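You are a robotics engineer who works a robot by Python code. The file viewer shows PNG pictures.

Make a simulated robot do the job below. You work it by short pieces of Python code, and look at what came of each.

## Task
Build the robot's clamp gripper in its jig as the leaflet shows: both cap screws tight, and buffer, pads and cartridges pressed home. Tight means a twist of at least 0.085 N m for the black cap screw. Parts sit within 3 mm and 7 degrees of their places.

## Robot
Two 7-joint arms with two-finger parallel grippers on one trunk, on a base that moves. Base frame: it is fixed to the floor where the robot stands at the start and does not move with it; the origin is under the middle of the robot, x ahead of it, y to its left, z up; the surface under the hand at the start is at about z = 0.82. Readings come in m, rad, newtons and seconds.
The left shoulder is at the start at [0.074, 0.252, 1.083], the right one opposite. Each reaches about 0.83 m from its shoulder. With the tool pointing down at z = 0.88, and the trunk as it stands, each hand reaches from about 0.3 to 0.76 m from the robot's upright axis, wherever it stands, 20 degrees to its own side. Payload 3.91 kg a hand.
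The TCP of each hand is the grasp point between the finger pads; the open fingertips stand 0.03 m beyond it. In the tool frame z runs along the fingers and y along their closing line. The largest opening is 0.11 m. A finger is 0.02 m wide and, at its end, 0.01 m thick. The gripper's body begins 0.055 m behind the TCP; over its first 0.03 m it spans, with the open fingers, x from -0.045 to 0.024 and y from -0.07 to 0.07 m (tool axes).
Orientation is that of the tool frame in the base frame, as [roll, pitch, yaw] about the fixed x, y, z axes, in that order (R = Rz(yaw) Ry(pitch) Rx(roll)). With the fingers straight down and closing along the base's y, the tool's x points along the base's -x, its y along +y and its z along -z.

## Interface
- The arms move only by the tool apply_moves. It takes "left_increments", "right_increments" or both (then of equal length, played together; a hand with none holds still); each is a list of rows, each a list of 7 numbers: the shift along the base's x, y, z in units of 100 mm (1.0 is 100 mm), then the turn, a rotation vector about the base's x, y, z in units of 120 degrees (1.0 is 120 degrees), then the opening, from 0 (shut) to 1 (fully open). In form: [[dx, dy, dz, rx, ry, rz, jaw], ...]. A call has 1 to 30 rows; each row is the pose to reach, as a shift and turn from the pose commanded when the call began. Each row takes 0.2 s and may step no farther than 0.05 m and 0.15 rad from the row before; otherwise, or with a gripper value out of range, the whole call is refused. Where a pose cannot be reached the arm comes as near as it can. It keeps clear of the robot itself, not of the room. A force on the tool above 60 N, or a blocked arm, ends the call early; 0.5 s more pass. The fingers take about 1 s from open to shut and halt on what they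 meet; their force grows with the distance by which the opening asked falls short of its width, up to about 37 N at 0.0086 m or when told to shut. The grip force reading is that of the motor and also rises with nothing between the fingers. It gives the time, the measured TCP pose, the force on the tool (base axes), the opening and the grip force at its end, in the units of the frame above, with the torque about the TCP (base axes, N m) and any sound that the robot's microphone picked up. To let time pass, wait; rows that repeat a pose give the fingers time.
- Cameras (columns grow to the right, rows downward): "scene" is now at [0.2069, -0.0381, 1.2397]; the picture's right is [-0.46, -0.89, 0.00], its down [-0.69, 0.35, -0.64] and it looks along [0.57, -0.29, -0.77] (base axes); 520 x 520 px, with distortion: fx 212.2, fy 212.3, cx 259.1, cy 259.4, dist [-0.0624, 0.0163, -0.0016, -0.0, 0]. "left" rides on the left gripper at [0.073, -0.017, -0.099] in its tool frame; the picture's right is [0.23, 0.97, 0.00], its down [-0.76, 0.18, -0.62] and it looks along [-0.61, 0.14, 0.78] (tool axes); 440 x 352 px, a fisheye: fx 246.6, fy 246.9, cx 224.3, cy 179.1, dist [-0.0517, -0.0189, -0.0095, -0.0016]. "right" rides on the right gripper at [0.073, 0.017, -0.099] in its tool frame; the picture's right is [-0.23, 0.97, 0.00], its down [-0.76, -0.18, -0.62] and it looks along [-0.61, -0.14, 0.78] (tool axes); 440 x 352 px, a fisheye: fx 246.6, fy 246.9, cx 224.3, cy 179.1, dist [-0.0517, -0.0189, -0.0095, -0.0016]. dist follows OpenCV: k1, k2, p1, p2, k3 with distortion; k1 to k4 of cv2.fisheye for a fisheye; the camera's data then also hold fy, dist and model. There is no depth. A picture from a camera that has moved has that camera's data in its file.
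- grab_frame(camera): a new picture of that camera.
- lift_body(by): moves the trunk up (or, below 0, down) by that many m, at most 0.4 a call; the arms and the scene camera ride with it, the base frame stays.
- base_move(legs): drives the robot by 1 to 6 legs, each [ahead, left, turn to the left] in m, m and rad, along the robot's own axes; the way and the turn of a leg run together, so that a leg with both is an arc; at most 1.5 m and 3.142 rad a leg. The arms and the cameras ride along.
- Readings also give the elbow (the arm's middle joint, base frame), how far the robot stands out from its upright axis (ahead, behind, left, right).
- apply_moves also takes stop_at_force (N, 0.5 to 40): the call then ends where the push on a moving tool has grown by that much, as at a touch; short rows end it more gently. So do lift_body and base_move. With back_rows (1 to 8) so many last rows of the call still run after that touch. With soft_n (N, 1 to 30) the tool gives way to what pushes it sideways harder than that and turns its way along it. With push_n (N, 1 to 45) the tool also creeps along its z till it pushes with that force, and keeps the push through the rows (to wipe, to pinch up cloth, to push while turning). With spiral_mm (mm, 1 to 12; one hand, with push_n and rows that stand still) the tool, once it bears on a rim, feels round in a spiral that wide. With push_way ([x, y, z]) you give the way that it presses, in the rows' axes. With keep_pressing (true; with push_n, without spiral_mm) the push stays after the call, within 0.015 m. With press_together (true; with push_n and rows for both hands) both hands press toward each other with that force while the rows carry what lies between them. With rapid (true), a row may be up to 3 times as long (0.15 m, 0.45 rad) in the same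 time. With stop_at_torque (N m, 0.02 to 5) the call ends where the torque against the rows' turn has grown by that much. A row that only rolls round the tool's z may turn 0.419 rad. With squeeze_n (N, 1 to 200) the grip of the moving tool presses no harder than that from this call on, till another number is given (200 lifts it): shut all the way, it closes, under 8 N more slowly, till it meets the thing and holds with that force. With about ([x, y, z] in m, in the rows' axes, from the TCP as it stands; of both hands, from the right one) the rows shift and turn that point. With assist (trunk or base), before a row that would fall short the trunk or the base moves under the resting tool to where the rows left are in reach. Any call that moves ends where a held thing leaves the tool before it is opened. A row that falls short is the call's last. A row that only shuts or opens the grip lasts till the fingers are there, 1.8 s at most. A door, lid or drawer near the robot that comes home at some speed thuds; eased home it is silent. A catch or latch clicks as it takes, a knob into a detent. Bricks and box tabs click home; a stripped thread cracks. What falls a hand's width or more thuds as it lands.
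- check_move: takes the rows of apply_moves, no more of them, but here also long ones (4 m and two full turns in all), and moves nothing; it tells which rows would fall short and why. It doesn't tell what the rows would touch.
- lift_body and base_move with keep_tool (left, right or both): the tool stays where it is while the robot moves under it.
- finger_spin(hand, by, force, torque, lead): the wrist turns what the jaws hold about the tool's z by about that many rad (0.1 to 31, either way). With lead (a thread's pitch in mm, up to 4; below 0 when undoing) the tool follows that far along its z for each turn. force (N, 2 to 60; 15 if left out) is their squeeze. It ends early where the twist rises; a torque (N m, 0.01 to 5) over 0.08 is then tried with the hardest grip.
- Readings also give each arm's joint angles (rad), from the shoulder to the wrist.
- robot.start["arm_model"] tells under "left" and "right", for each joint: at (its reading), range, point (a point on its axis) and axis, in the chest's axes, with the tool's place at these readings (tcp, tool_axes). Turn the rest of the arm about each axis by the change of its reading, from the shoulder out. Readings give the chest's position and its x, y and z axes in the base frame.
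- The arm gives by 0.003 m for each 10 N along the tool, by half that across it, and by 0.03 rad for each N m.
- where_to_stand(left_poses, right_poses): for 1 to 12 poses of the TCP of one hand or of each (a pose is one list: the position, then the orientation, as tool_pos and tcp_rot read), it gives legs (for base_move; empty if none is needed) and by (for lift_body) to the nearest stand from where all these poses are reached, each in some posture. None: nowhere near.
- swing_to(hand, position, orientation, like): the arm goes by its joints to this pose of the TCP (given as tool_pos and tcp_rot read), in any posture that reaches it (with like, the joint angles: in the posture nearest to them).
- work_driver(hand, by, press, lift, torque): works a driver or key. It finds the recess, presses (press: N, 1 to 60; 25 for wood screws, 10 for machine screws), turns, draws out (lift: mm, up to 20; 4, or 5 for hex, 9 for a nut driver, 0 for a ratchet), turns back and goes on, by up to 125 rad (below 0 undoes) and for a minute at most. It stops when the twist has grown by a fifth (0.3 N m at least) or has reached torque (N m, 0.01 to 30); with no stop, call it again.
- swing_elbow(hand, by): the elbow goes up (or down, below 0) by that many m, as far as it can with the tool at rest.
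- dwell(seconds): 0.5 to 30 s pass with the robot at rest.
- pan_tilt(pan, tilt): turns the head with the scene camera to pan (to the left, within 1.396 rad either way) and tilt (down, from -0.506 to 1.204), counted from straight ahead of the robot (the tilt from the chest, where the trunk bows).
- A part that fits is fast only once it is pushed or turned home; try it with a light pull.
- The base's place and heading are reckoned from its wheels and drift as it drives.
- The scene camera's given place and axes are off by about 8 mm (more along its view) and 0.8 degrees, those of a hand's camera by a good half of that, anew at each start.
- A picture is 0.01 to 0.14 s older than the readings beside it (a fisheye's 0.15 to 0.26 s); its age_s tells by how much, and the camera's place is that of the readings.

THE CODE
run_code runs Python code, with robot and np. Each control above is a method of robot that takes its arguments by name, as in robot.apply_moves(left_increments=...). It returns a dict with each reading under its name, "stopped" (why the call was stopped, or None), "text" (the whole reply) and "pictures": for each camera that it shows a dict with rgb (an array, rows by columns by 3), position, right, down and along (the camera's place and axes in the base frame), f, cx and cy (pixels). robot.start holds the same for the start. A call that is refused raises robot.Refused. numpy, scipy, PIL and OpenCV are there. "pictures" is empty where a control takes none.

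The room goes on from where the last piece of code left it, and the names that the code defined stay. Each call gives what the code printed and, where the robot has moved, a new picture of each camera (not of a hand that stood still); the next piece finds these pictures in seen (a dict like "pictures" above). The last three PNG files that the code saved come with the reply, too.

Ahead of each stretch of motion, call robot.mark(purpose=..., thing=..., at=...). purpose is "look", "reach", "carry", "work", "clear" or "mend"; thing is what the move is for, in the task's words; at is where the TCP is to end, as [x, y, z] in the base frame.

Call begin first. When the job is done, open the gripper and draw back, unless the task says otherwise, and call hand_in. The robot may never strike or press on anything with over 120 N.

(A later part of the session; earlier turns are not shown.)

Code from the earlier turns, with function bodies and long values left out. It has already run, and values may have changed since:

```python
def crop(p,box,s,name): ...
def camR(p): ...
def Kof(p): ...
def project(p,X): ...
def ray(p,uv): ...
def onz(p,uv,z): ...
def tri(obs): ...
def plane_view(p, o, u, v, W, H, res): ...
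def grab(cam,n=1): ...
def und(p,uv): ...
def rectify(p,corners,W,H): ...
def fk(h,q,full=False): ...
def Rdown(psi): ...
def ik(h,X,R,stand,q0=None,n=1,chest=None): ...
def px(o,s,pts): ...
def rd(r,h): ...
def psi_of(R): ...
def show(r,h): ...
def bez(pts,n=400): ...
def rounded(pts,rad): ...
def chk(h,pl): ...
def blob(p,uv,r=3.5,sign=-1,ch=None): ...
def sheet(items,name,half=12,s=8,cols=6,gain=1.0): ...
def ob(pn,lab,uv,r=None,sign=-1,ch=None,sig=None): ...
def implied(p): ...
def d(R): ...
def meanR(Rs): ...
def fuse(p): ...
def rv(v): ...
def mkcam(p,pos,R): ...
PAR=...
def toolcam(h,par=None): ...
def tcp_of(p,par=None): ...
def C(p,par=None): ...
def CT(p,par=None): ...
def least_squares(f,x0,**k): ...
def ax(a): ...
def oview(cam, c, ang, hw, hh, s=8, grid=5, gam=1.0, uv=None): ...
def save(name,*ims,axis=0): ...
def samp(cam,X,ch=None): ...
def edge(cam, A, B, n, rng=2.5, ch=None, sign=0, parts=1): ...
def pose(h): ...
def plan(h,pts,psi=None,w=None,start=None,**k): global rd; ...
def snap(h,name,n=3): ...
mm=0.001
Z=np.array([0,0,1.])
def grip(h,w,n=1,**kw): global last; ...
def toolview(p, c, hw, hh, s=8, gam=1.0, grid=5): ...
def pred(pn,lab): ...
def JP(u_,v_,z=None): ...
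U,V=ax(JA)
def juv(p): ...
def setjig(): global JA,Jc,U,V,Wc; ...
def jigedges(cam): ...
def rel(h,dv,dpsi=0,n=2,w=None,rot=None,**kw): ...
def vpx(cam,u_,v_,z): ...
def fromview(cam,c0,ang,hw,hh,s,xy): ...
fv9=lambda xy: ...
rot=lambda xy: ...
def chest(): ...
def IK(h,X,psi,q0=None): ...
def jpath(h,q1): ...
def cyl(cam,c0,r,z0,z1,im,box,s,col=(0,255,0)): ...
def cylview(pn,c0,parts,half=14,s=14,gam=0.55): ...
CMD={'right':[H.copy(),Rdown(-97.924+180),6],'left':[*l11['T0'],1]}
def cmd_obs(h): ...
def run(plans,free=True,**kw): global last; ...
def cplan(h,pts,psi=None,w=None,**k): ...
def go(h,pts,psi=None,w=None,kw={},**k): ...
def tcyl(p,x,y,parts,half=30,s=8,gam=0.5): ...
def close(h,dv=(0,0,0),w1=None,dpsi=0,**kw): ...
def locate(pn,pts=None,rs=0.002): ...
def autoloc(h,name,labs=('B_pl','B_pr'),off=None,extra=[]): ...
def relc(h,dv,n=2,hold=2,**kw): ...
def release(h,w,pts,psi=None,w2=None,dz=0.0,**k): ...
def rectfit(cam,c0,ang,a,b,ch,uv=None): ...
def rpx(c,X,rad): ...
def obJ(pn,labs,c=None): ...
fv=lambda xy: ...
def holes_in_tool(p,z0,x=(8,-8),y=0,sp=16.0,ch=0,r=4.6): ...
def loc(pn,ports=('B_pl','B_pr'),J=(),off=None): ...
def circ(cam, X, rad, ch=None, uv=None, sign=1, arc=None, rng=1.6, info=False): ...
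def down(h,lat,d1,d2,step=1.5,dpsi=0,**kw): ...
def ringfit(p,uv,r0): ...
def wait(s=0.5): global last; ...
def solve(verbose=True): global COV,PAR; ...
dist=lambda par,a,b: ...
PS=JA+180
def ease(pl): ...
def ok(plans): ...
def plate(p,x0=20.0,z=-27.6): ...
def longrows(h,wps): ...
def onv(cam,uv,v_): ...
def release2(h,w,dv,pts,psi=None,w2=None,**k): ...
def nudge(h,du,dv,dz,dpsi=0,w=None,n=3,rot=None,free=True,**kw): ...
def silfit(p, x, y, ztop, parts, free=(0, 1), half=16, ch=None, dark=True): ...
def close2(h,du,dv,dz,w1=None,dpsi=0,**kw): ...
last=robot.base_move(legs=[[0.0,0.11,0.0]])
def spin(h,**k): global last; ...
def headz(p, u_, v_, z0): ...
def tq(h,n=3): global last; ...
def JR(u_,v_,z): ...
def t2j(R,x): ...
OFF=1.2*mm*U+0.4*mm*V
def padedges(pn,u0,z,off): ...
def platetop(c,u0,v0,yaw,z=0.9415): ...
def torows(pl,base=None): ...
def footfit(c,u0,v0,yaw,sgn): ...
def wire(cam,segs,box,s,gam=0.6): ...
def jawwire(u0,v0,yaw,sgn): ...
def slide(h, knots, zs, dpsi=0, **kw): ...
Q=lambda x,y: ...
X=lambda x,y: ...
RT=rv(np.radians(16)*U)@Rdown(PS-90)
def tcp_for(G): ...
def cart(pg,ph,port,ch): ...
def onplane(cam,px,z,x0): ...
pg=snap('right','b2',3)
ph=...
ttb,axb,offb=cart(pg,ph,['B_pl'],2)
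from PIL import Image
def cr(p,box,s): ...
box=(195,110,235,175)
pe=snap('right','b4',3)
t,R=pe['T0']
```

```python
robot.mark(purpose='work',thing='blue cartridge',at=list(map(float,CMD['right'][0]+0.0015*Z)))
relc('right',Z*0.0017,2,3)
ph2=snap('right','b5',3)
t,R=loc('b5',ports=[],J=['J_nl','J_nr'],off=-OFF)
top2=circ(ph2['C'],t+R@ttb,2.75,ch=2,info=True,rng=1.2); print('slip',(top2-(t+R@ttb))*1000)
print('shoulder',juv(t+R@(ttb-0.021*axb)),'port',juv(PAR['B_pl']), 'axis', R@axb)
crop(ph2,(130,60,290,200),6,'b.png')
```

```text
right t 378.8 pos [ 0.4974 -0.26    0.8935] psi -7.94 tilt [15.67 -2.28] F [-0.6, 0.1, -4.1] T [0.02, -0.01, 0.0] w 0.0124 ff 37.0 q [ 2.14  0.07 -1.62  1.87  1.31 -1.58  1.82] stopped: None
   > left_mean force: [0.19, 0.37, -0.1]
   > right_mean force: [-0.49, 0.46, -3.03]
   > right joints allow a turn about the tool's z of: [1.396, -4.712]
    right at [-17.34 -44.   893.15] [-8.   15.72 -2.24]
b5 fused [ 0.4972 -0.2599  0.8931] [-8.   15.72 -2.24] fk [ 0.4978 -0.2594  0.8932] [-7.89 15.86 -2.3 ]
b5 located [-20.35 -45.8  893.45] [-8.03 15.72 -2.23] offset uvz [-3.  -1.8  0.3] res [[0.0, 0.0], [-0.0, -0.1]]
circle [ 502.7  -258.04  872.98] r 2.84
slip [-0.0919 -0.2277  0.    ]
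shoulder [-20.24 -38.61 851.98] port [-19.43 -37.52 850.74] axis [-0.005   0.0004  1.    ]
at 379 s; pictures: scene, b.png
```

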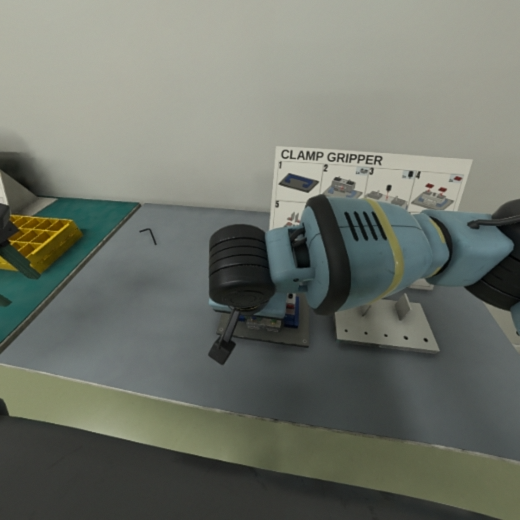

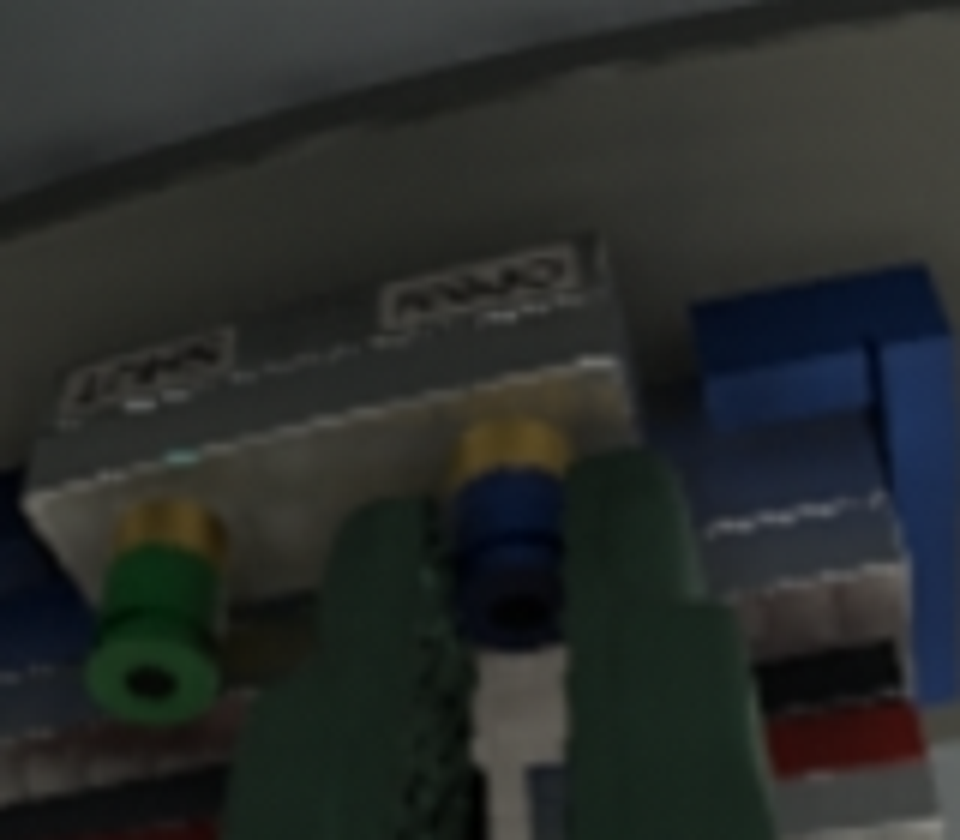

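```python
cam=ph2['C']
for nm,ch,P in (('green',1,PAR['B_pr']),('blue',2,PAR['B_pl'])):
    for z in (0.870,0.871,0.872,0.873):
        g=circ(cam,np.array([P[0],P[1],z]),2.75,ch=ch,info=True,rng=1.3); print(nm,juv(g),'port',juv(P))
th=np.linspace(0,2*np.pi,30); ring=lambda c0,r_:[c0+r_*mm*(np.cos(a)*U+np.sin(a)*V) for a in th]
save('a.png',wire(cam,[ring(PAR[k]+dz*Z,r) for k in ('B_pl','B_pr') for dz,r in ((0,6.9),(0.0203,6.7),(0.0203,2.75))],(135,115,240,190),12))
```

```text
circle [ 499.55 -299.04  870.  ] r 2.86
green [ 21.05 -36.2  870.  ] port [ 20.57 -37.53 850.74]
circle [ 498.49 -298.22  871.  ] r 2.83
green [ 20.38 -37.36 871.  ] port [ 20.57 -37.53 850.74]
circle [ 497.43 -297.4   872.  ] r 2.80
green [ 19.72 -38.53 872.  ] port [ 20.57 -37.53 850.74]
circle [ 496.36 -296.58  873.  ] r 2.77
green [ 19.06 -39.7  873.  ] port [ 20.57 -37.53 850.74]
circle [ 506.08 -259.23  870.  ] r 2.92
blue [-19.28 -35.26 870.  ] port [-19.43 -37.52 850.74]
circle [ 504.95 -258.83  871.  ] r 2.89
blue [-19.52 -36.43 871.  ] port [-19.43 -37.52 850.74]
circle [ 503.81 -258.43  872.  ] r 2.86
blue [-19.76 -37.61 872.  ] port [-19.43 -37.52 850.74]
circle [ 502.68 -258.03  873.  ] r 2.83
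blue [-20.   -38.79 873.  ] port [-19.43 -37.52 850.74]
at 379 s; pictures: a.png
```

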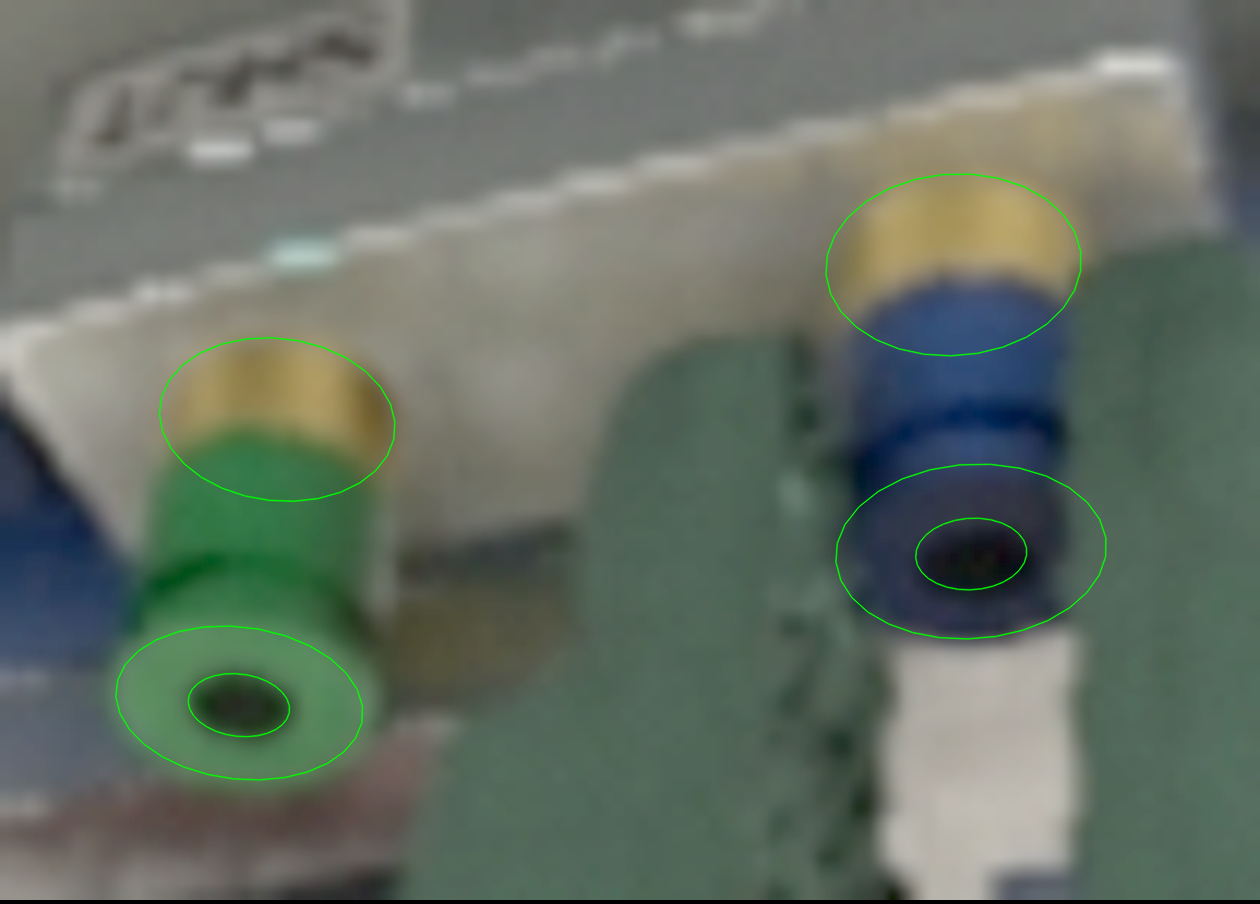

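```python
robot.mark(purpose='work',thing='blue cartridge',at=list(map(float,ph2['T0'][0]-0.0008*Z)))
relc('right',-Z*0.012,4,2)
ph3=snap('right','b6',3)
t,R=loc('b6',ports=[],J=['J_nl','J_nr'],off=-OFF)
cam=ph3['C']
for nm,ch,P in (('green',1,PAR['B_pr']),('blue',2,PAR['B_pl'])):
    for z in (0.871,0.872):
        g=circ(cam,np.array([P[0],P[1],z]),2.75,ch=ch,info=True,rng=1.3); print(nm,juv(g),'port',juv(P))
save('a.png',wire(cam,[ring(PAR[k]+dz*Z,r) for k in ('B_pl','B_pr') for dz,r in ((0,6.9),(0.0203,6.7),(0.0203,2.75))],(135,115,240,190),12))
```

```text
right t 380.1 pos [ 0.497  -0.2601  0.8934] psi -8.17 tilt [16.29 -2.19] F [-3.1, 0.0, 20.3] T [-0.08, -0.02, 0.0] w 0.0124 ff 36.9 q [ 2.14  0.07 -1.62  1.87  1.3  -1.58  1.82] stopped: None
   > left_mean force: [0.28, -0.28, 0.35]
   > right_mean force: [-2.74, -1.18, 20.9]
   > right joints allow a turn about the tool's z of: [1.396, -4.712]
    right at [-17.32 -44.2  892.62] [-8.13 16.29 -2.16]
b6 fused [ 0.497  -0.2599  0.8926] [-8.13 16.29 -2.16] fk [ 0.4975 -0.2593  0.8941] [-8.09 16.37 -2.17]
b6 located [-20.18 -46.17 893.16] [-8.1  16.29 -2.17] offset uvz [-2.9 -2.   0.5] res [[0.0, -0.1], [0.0, 0.1]]
circle [ 498.57 -298.29  871.  ] r 2.83
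green [ 20.44 -37.27 871.  ] port [ 20.57 -37.53 850.74]
circle [ 497.48 -297.46  872.  ] r 2.80
green [ 19.77 -38.47 872.  ] port [ 20.57 -37.53 850.74]
circle [ 504.67 -258.69  871.  ] r 2.93
blue [-19.62 -36.73 871.  ] port [-19.43 -37.52 850.74]
circle [ 503.51 -258.29  872.  ] r 2.90
blue [-19.85 -37.93 872.  ] port [-19.43 -37.52 850.74]
at 380 s; pictures: scene, a.png
```

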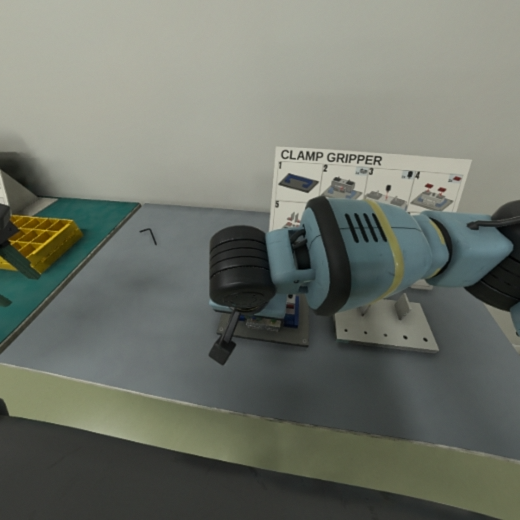

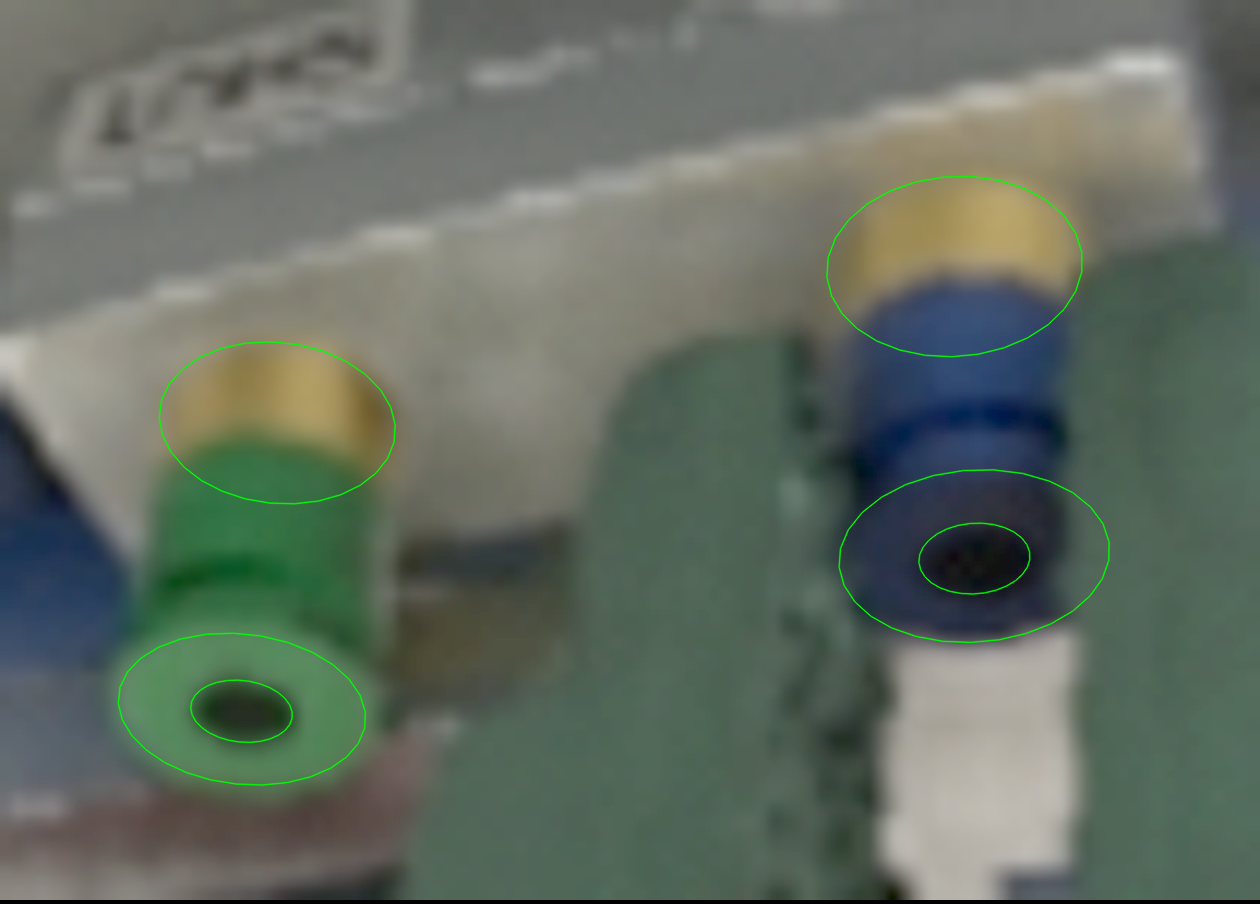

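```python
p0=CMD['right'][0].copy(); p1=p0+0.0100*Z; E=JR(170,-85,0.985)
pl=ease(release2('right',0.022,0.0100*Z,[p1-0.045*RT[:,2]-0.004*V,E],PS-90,0.04,R1=RT,v=0.03,rad=0.02,wspan=(0.3,1.0)))
for a,b,c in pl: print(juv(p0+a),round(c*110,1))
if ok({'right':pl}):
    robot.mark(purpose='clear',thing='blue cartridge',at=list(map(float,E)))
    run({'right':pl})
    ps=snap('scene','sfin',4); pr=snap('right','rfin',4)
    crop(ps,(210,245,330,355),9,'a.png')
    crop(ps,(265,225,445,295),7,'b.png')
    print(last['text'])
```

```text
[-17.34 -44.01 892.8 ] 0.0
[-17.34 -44.01 892.8 ] 22.0
[-17.34 -48.46 904.55] 22.0
[-16.28 -56.38 925.33] 22.0
[  3.6  -63.1  941.49] 22.0
[ 30.41 -66.54 948.45] 24.1
[ 57.23 -69.98 955.41] 27.1
[ 84.05 -73.42 962.37] 30.2
[110.86 -76.86 969.34] 33.2
[137.68 -80.3  976.3 ] 36.2
[159.13 -83.05 981.87] 38.6
[169.39 -84.37 984.53] 40.0
[171.2 -84.6 985. ] 40.0
13 every row is in reach
right t 383.2 pos [ 0.4316 -0.4416  0.9842] psi -7.71 tilt [15.43 -2.  ] F [-0.5, -0.8, -0.4] T [0.0, 0.0, -0.01] w 0.0404 ff 0.0 q [ 2.26  0.67 -1.4   2.39  1.57 -1.7   1.71] stopped: None
   > right joints allow a turn about the tool's z of: [1.222, -4.712]
    right at [171.62 -83.93 983.8 ] [-7.74 15.47 -1.97] err [ 0.2  0.3 -0.6]
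rfin fused [ 0.4314 -0.4415  0.9838] [-7.74 15.47 -1.97] fk [ 0.4309 -0.4416  0.9846] [-7.78 15.48 -2.  ]
time: 383.2
left_tool_pos: [0.4851, 0.1308, 0.9983]
left_tcp_rot: [-3.141, -0.001, -1.71]
left_contact_force: [-1.0, -0.4, -1.1]
left_wrist_torque: [-0.01, -0.02, 0.02]
left_gripper_width: 0.0446
left_finger_force: 0.0
left_joint angles: [2.251, 1.588, -1.353, 2.155, -1.367, 1.869, -0.977]
left_elbow: [0.2475, 0.3064, 1.0944]
right_tool_pos: [0.4316, -0.4416, 0.9842]
right_tcp_rot: [3.14, 0.275, 3.007]
right_contact_force: [-0.5, -0.8, -0.4]
right_wrist_torque: [0.0, 0.0, -0.01]
right_gripper_width: 0.0404
right_finger_force: 0.0
right_joint angles: [2.265, 0.667, -1.401, 2.386, 1.574, -1.703, 1.712]
right_elbow: [0.3633, -0.7402, 1.1314]
right joints allow a turn about the tool's z of: [1.222, -4.712]
trunk travel left (down, up): [-0.348, 0.166]
robot x, y, heading: [0.0735, -0.2581, -0.132]
stands out: [0.42, 0.307, 0.652, 0.502]
chest position: [0.1301, -0.2709, 1.0935]
chest axes: [[0.8502, -0.1154, -0.5137], [0.1345, 0.9909, 0.0], [0.5091, -0.0691, 0.8579]]
head pan, tilt: [0.148, 0.799]
at 383 s; pictures: scene, right, a.png, b.png
```

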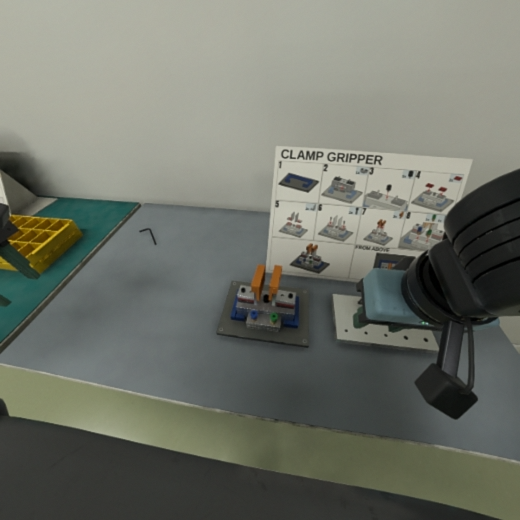

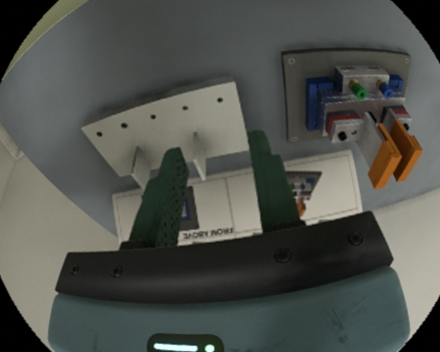

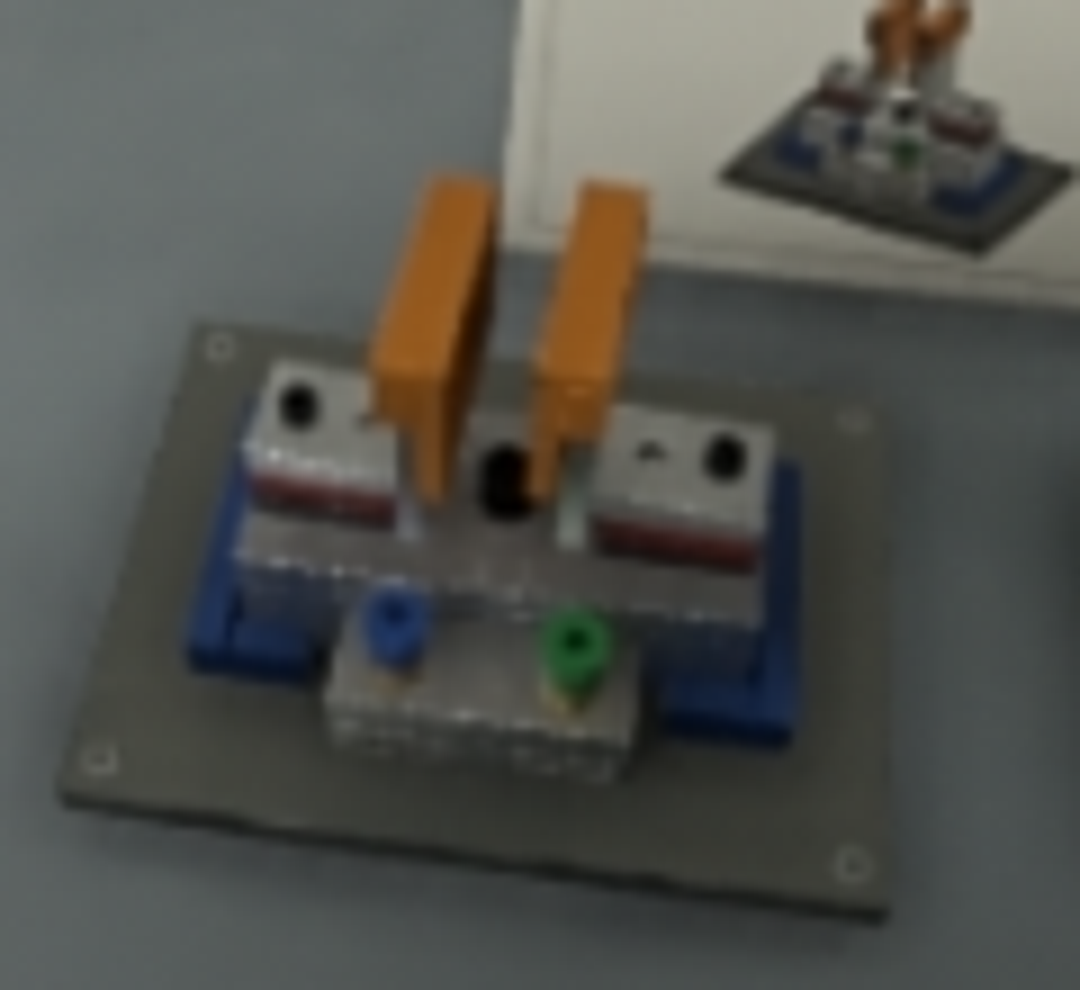

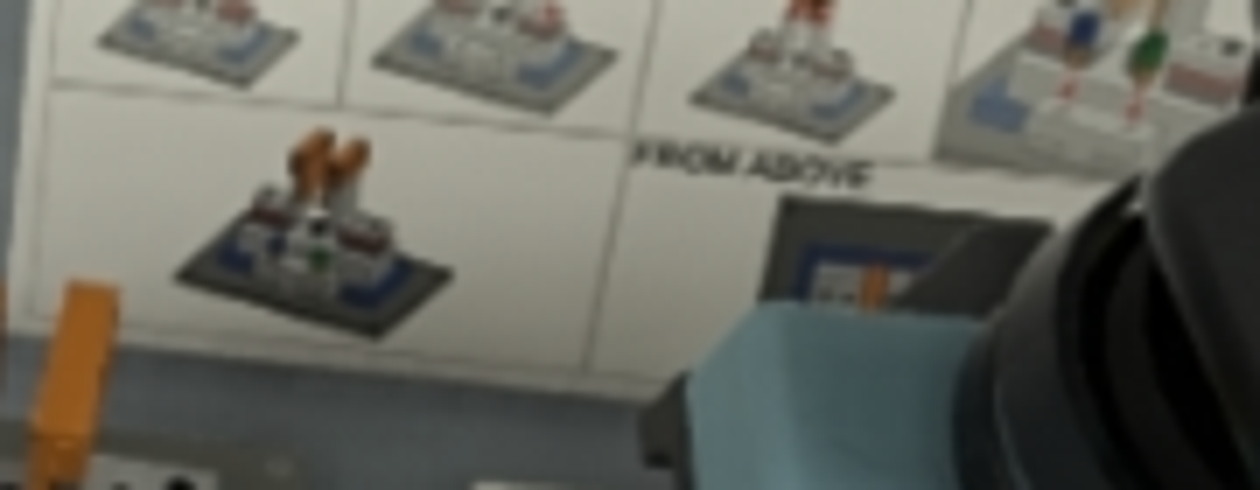

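```python
pr=snap('right','rfin2',4)
im=Image.fromarray(np.clip(pr['rgb'].astype(float)*1.5,0,255).astype(np.uint8)).crop((275,40,435,200)).rotate(180); im.resize((1120,1120),Image.BICUBIC).save('a.png')
pl_=snap('left','lfin',2); Image.fromarray(np.clip(pl_['rgb'],0,255).astype(np.uint8)).resize((880,704),Image.BICUBIC).save('b.png')
```

```text
rfin2 fused [ 0.4314 -0.4415  0.9838] [-7.74 15.47 -1.97] fk [ 0.4309 -0.4416  0.9846] [-7.78 15.48 -2.  ]
lfin fused [0.4852 0.1307 0.9992] [81.98 -0.04 -0.13] fk [0.4845 0.1302 0.999 ] [82.04 -0.07 -0.09]
at 383 s; pictures: a.png, b.png
```

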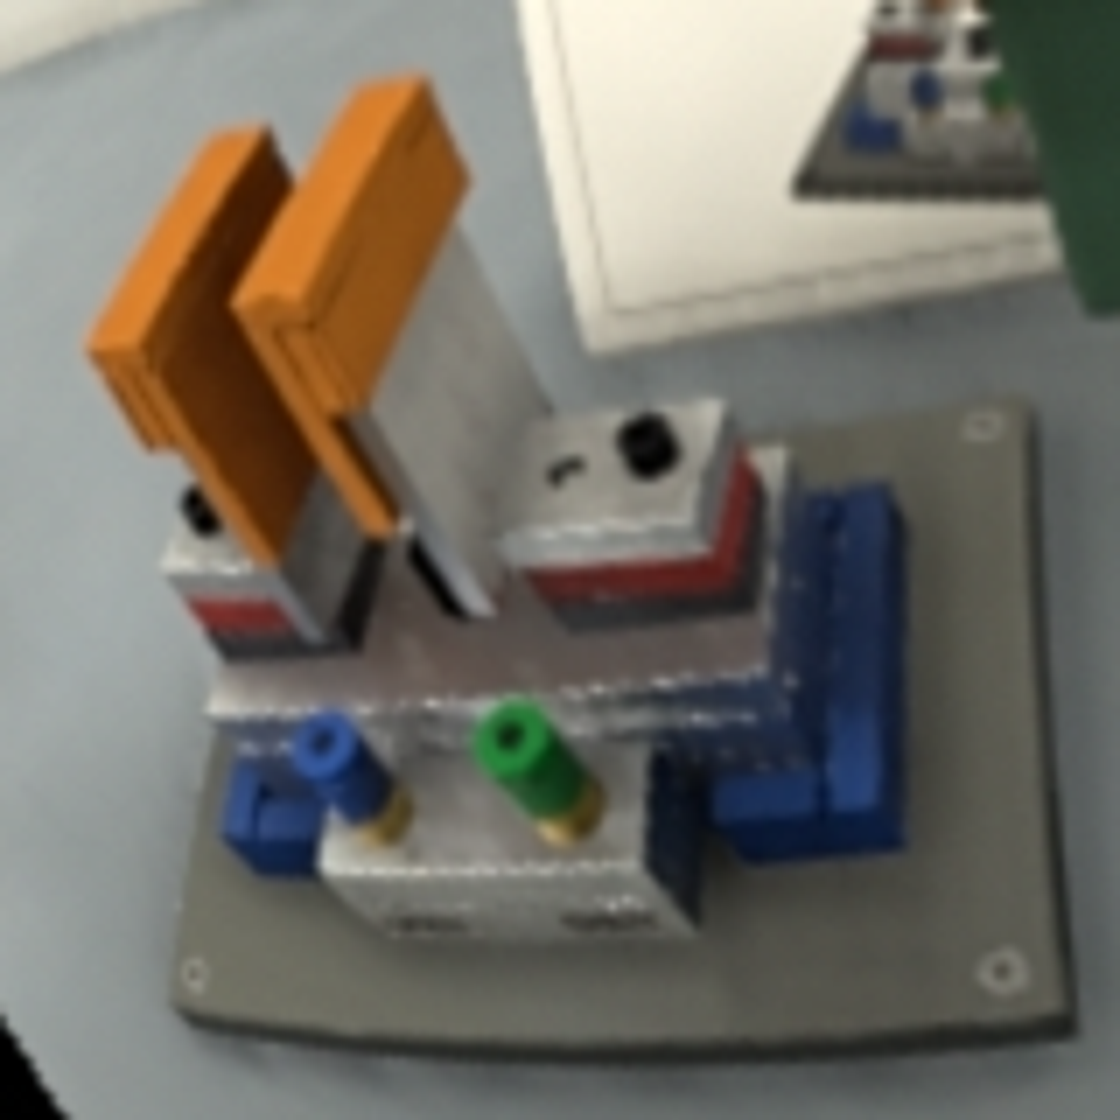

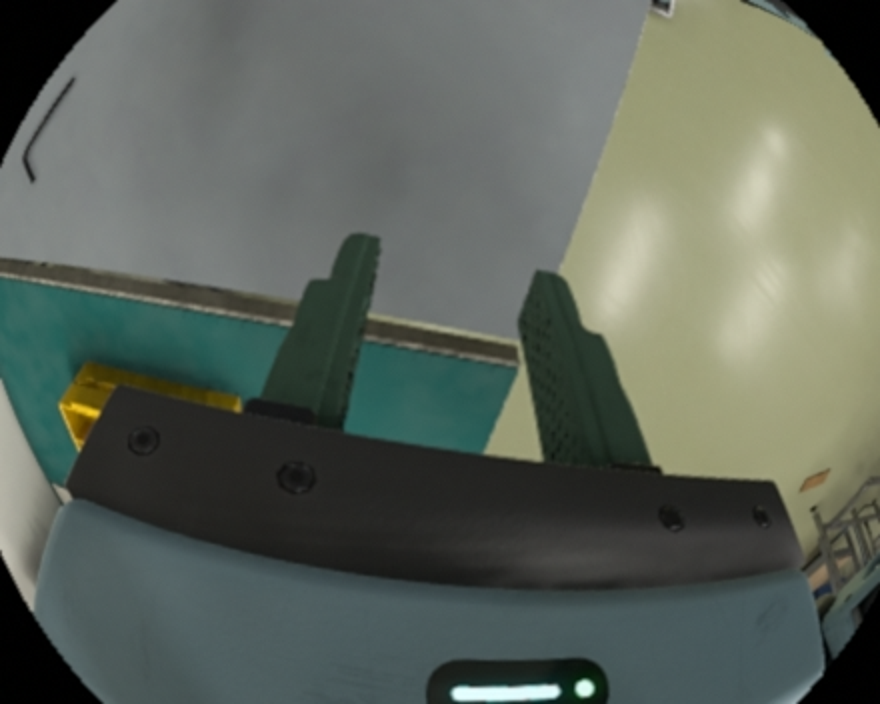

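Request:
hand_in()

```text
Handed in.
```

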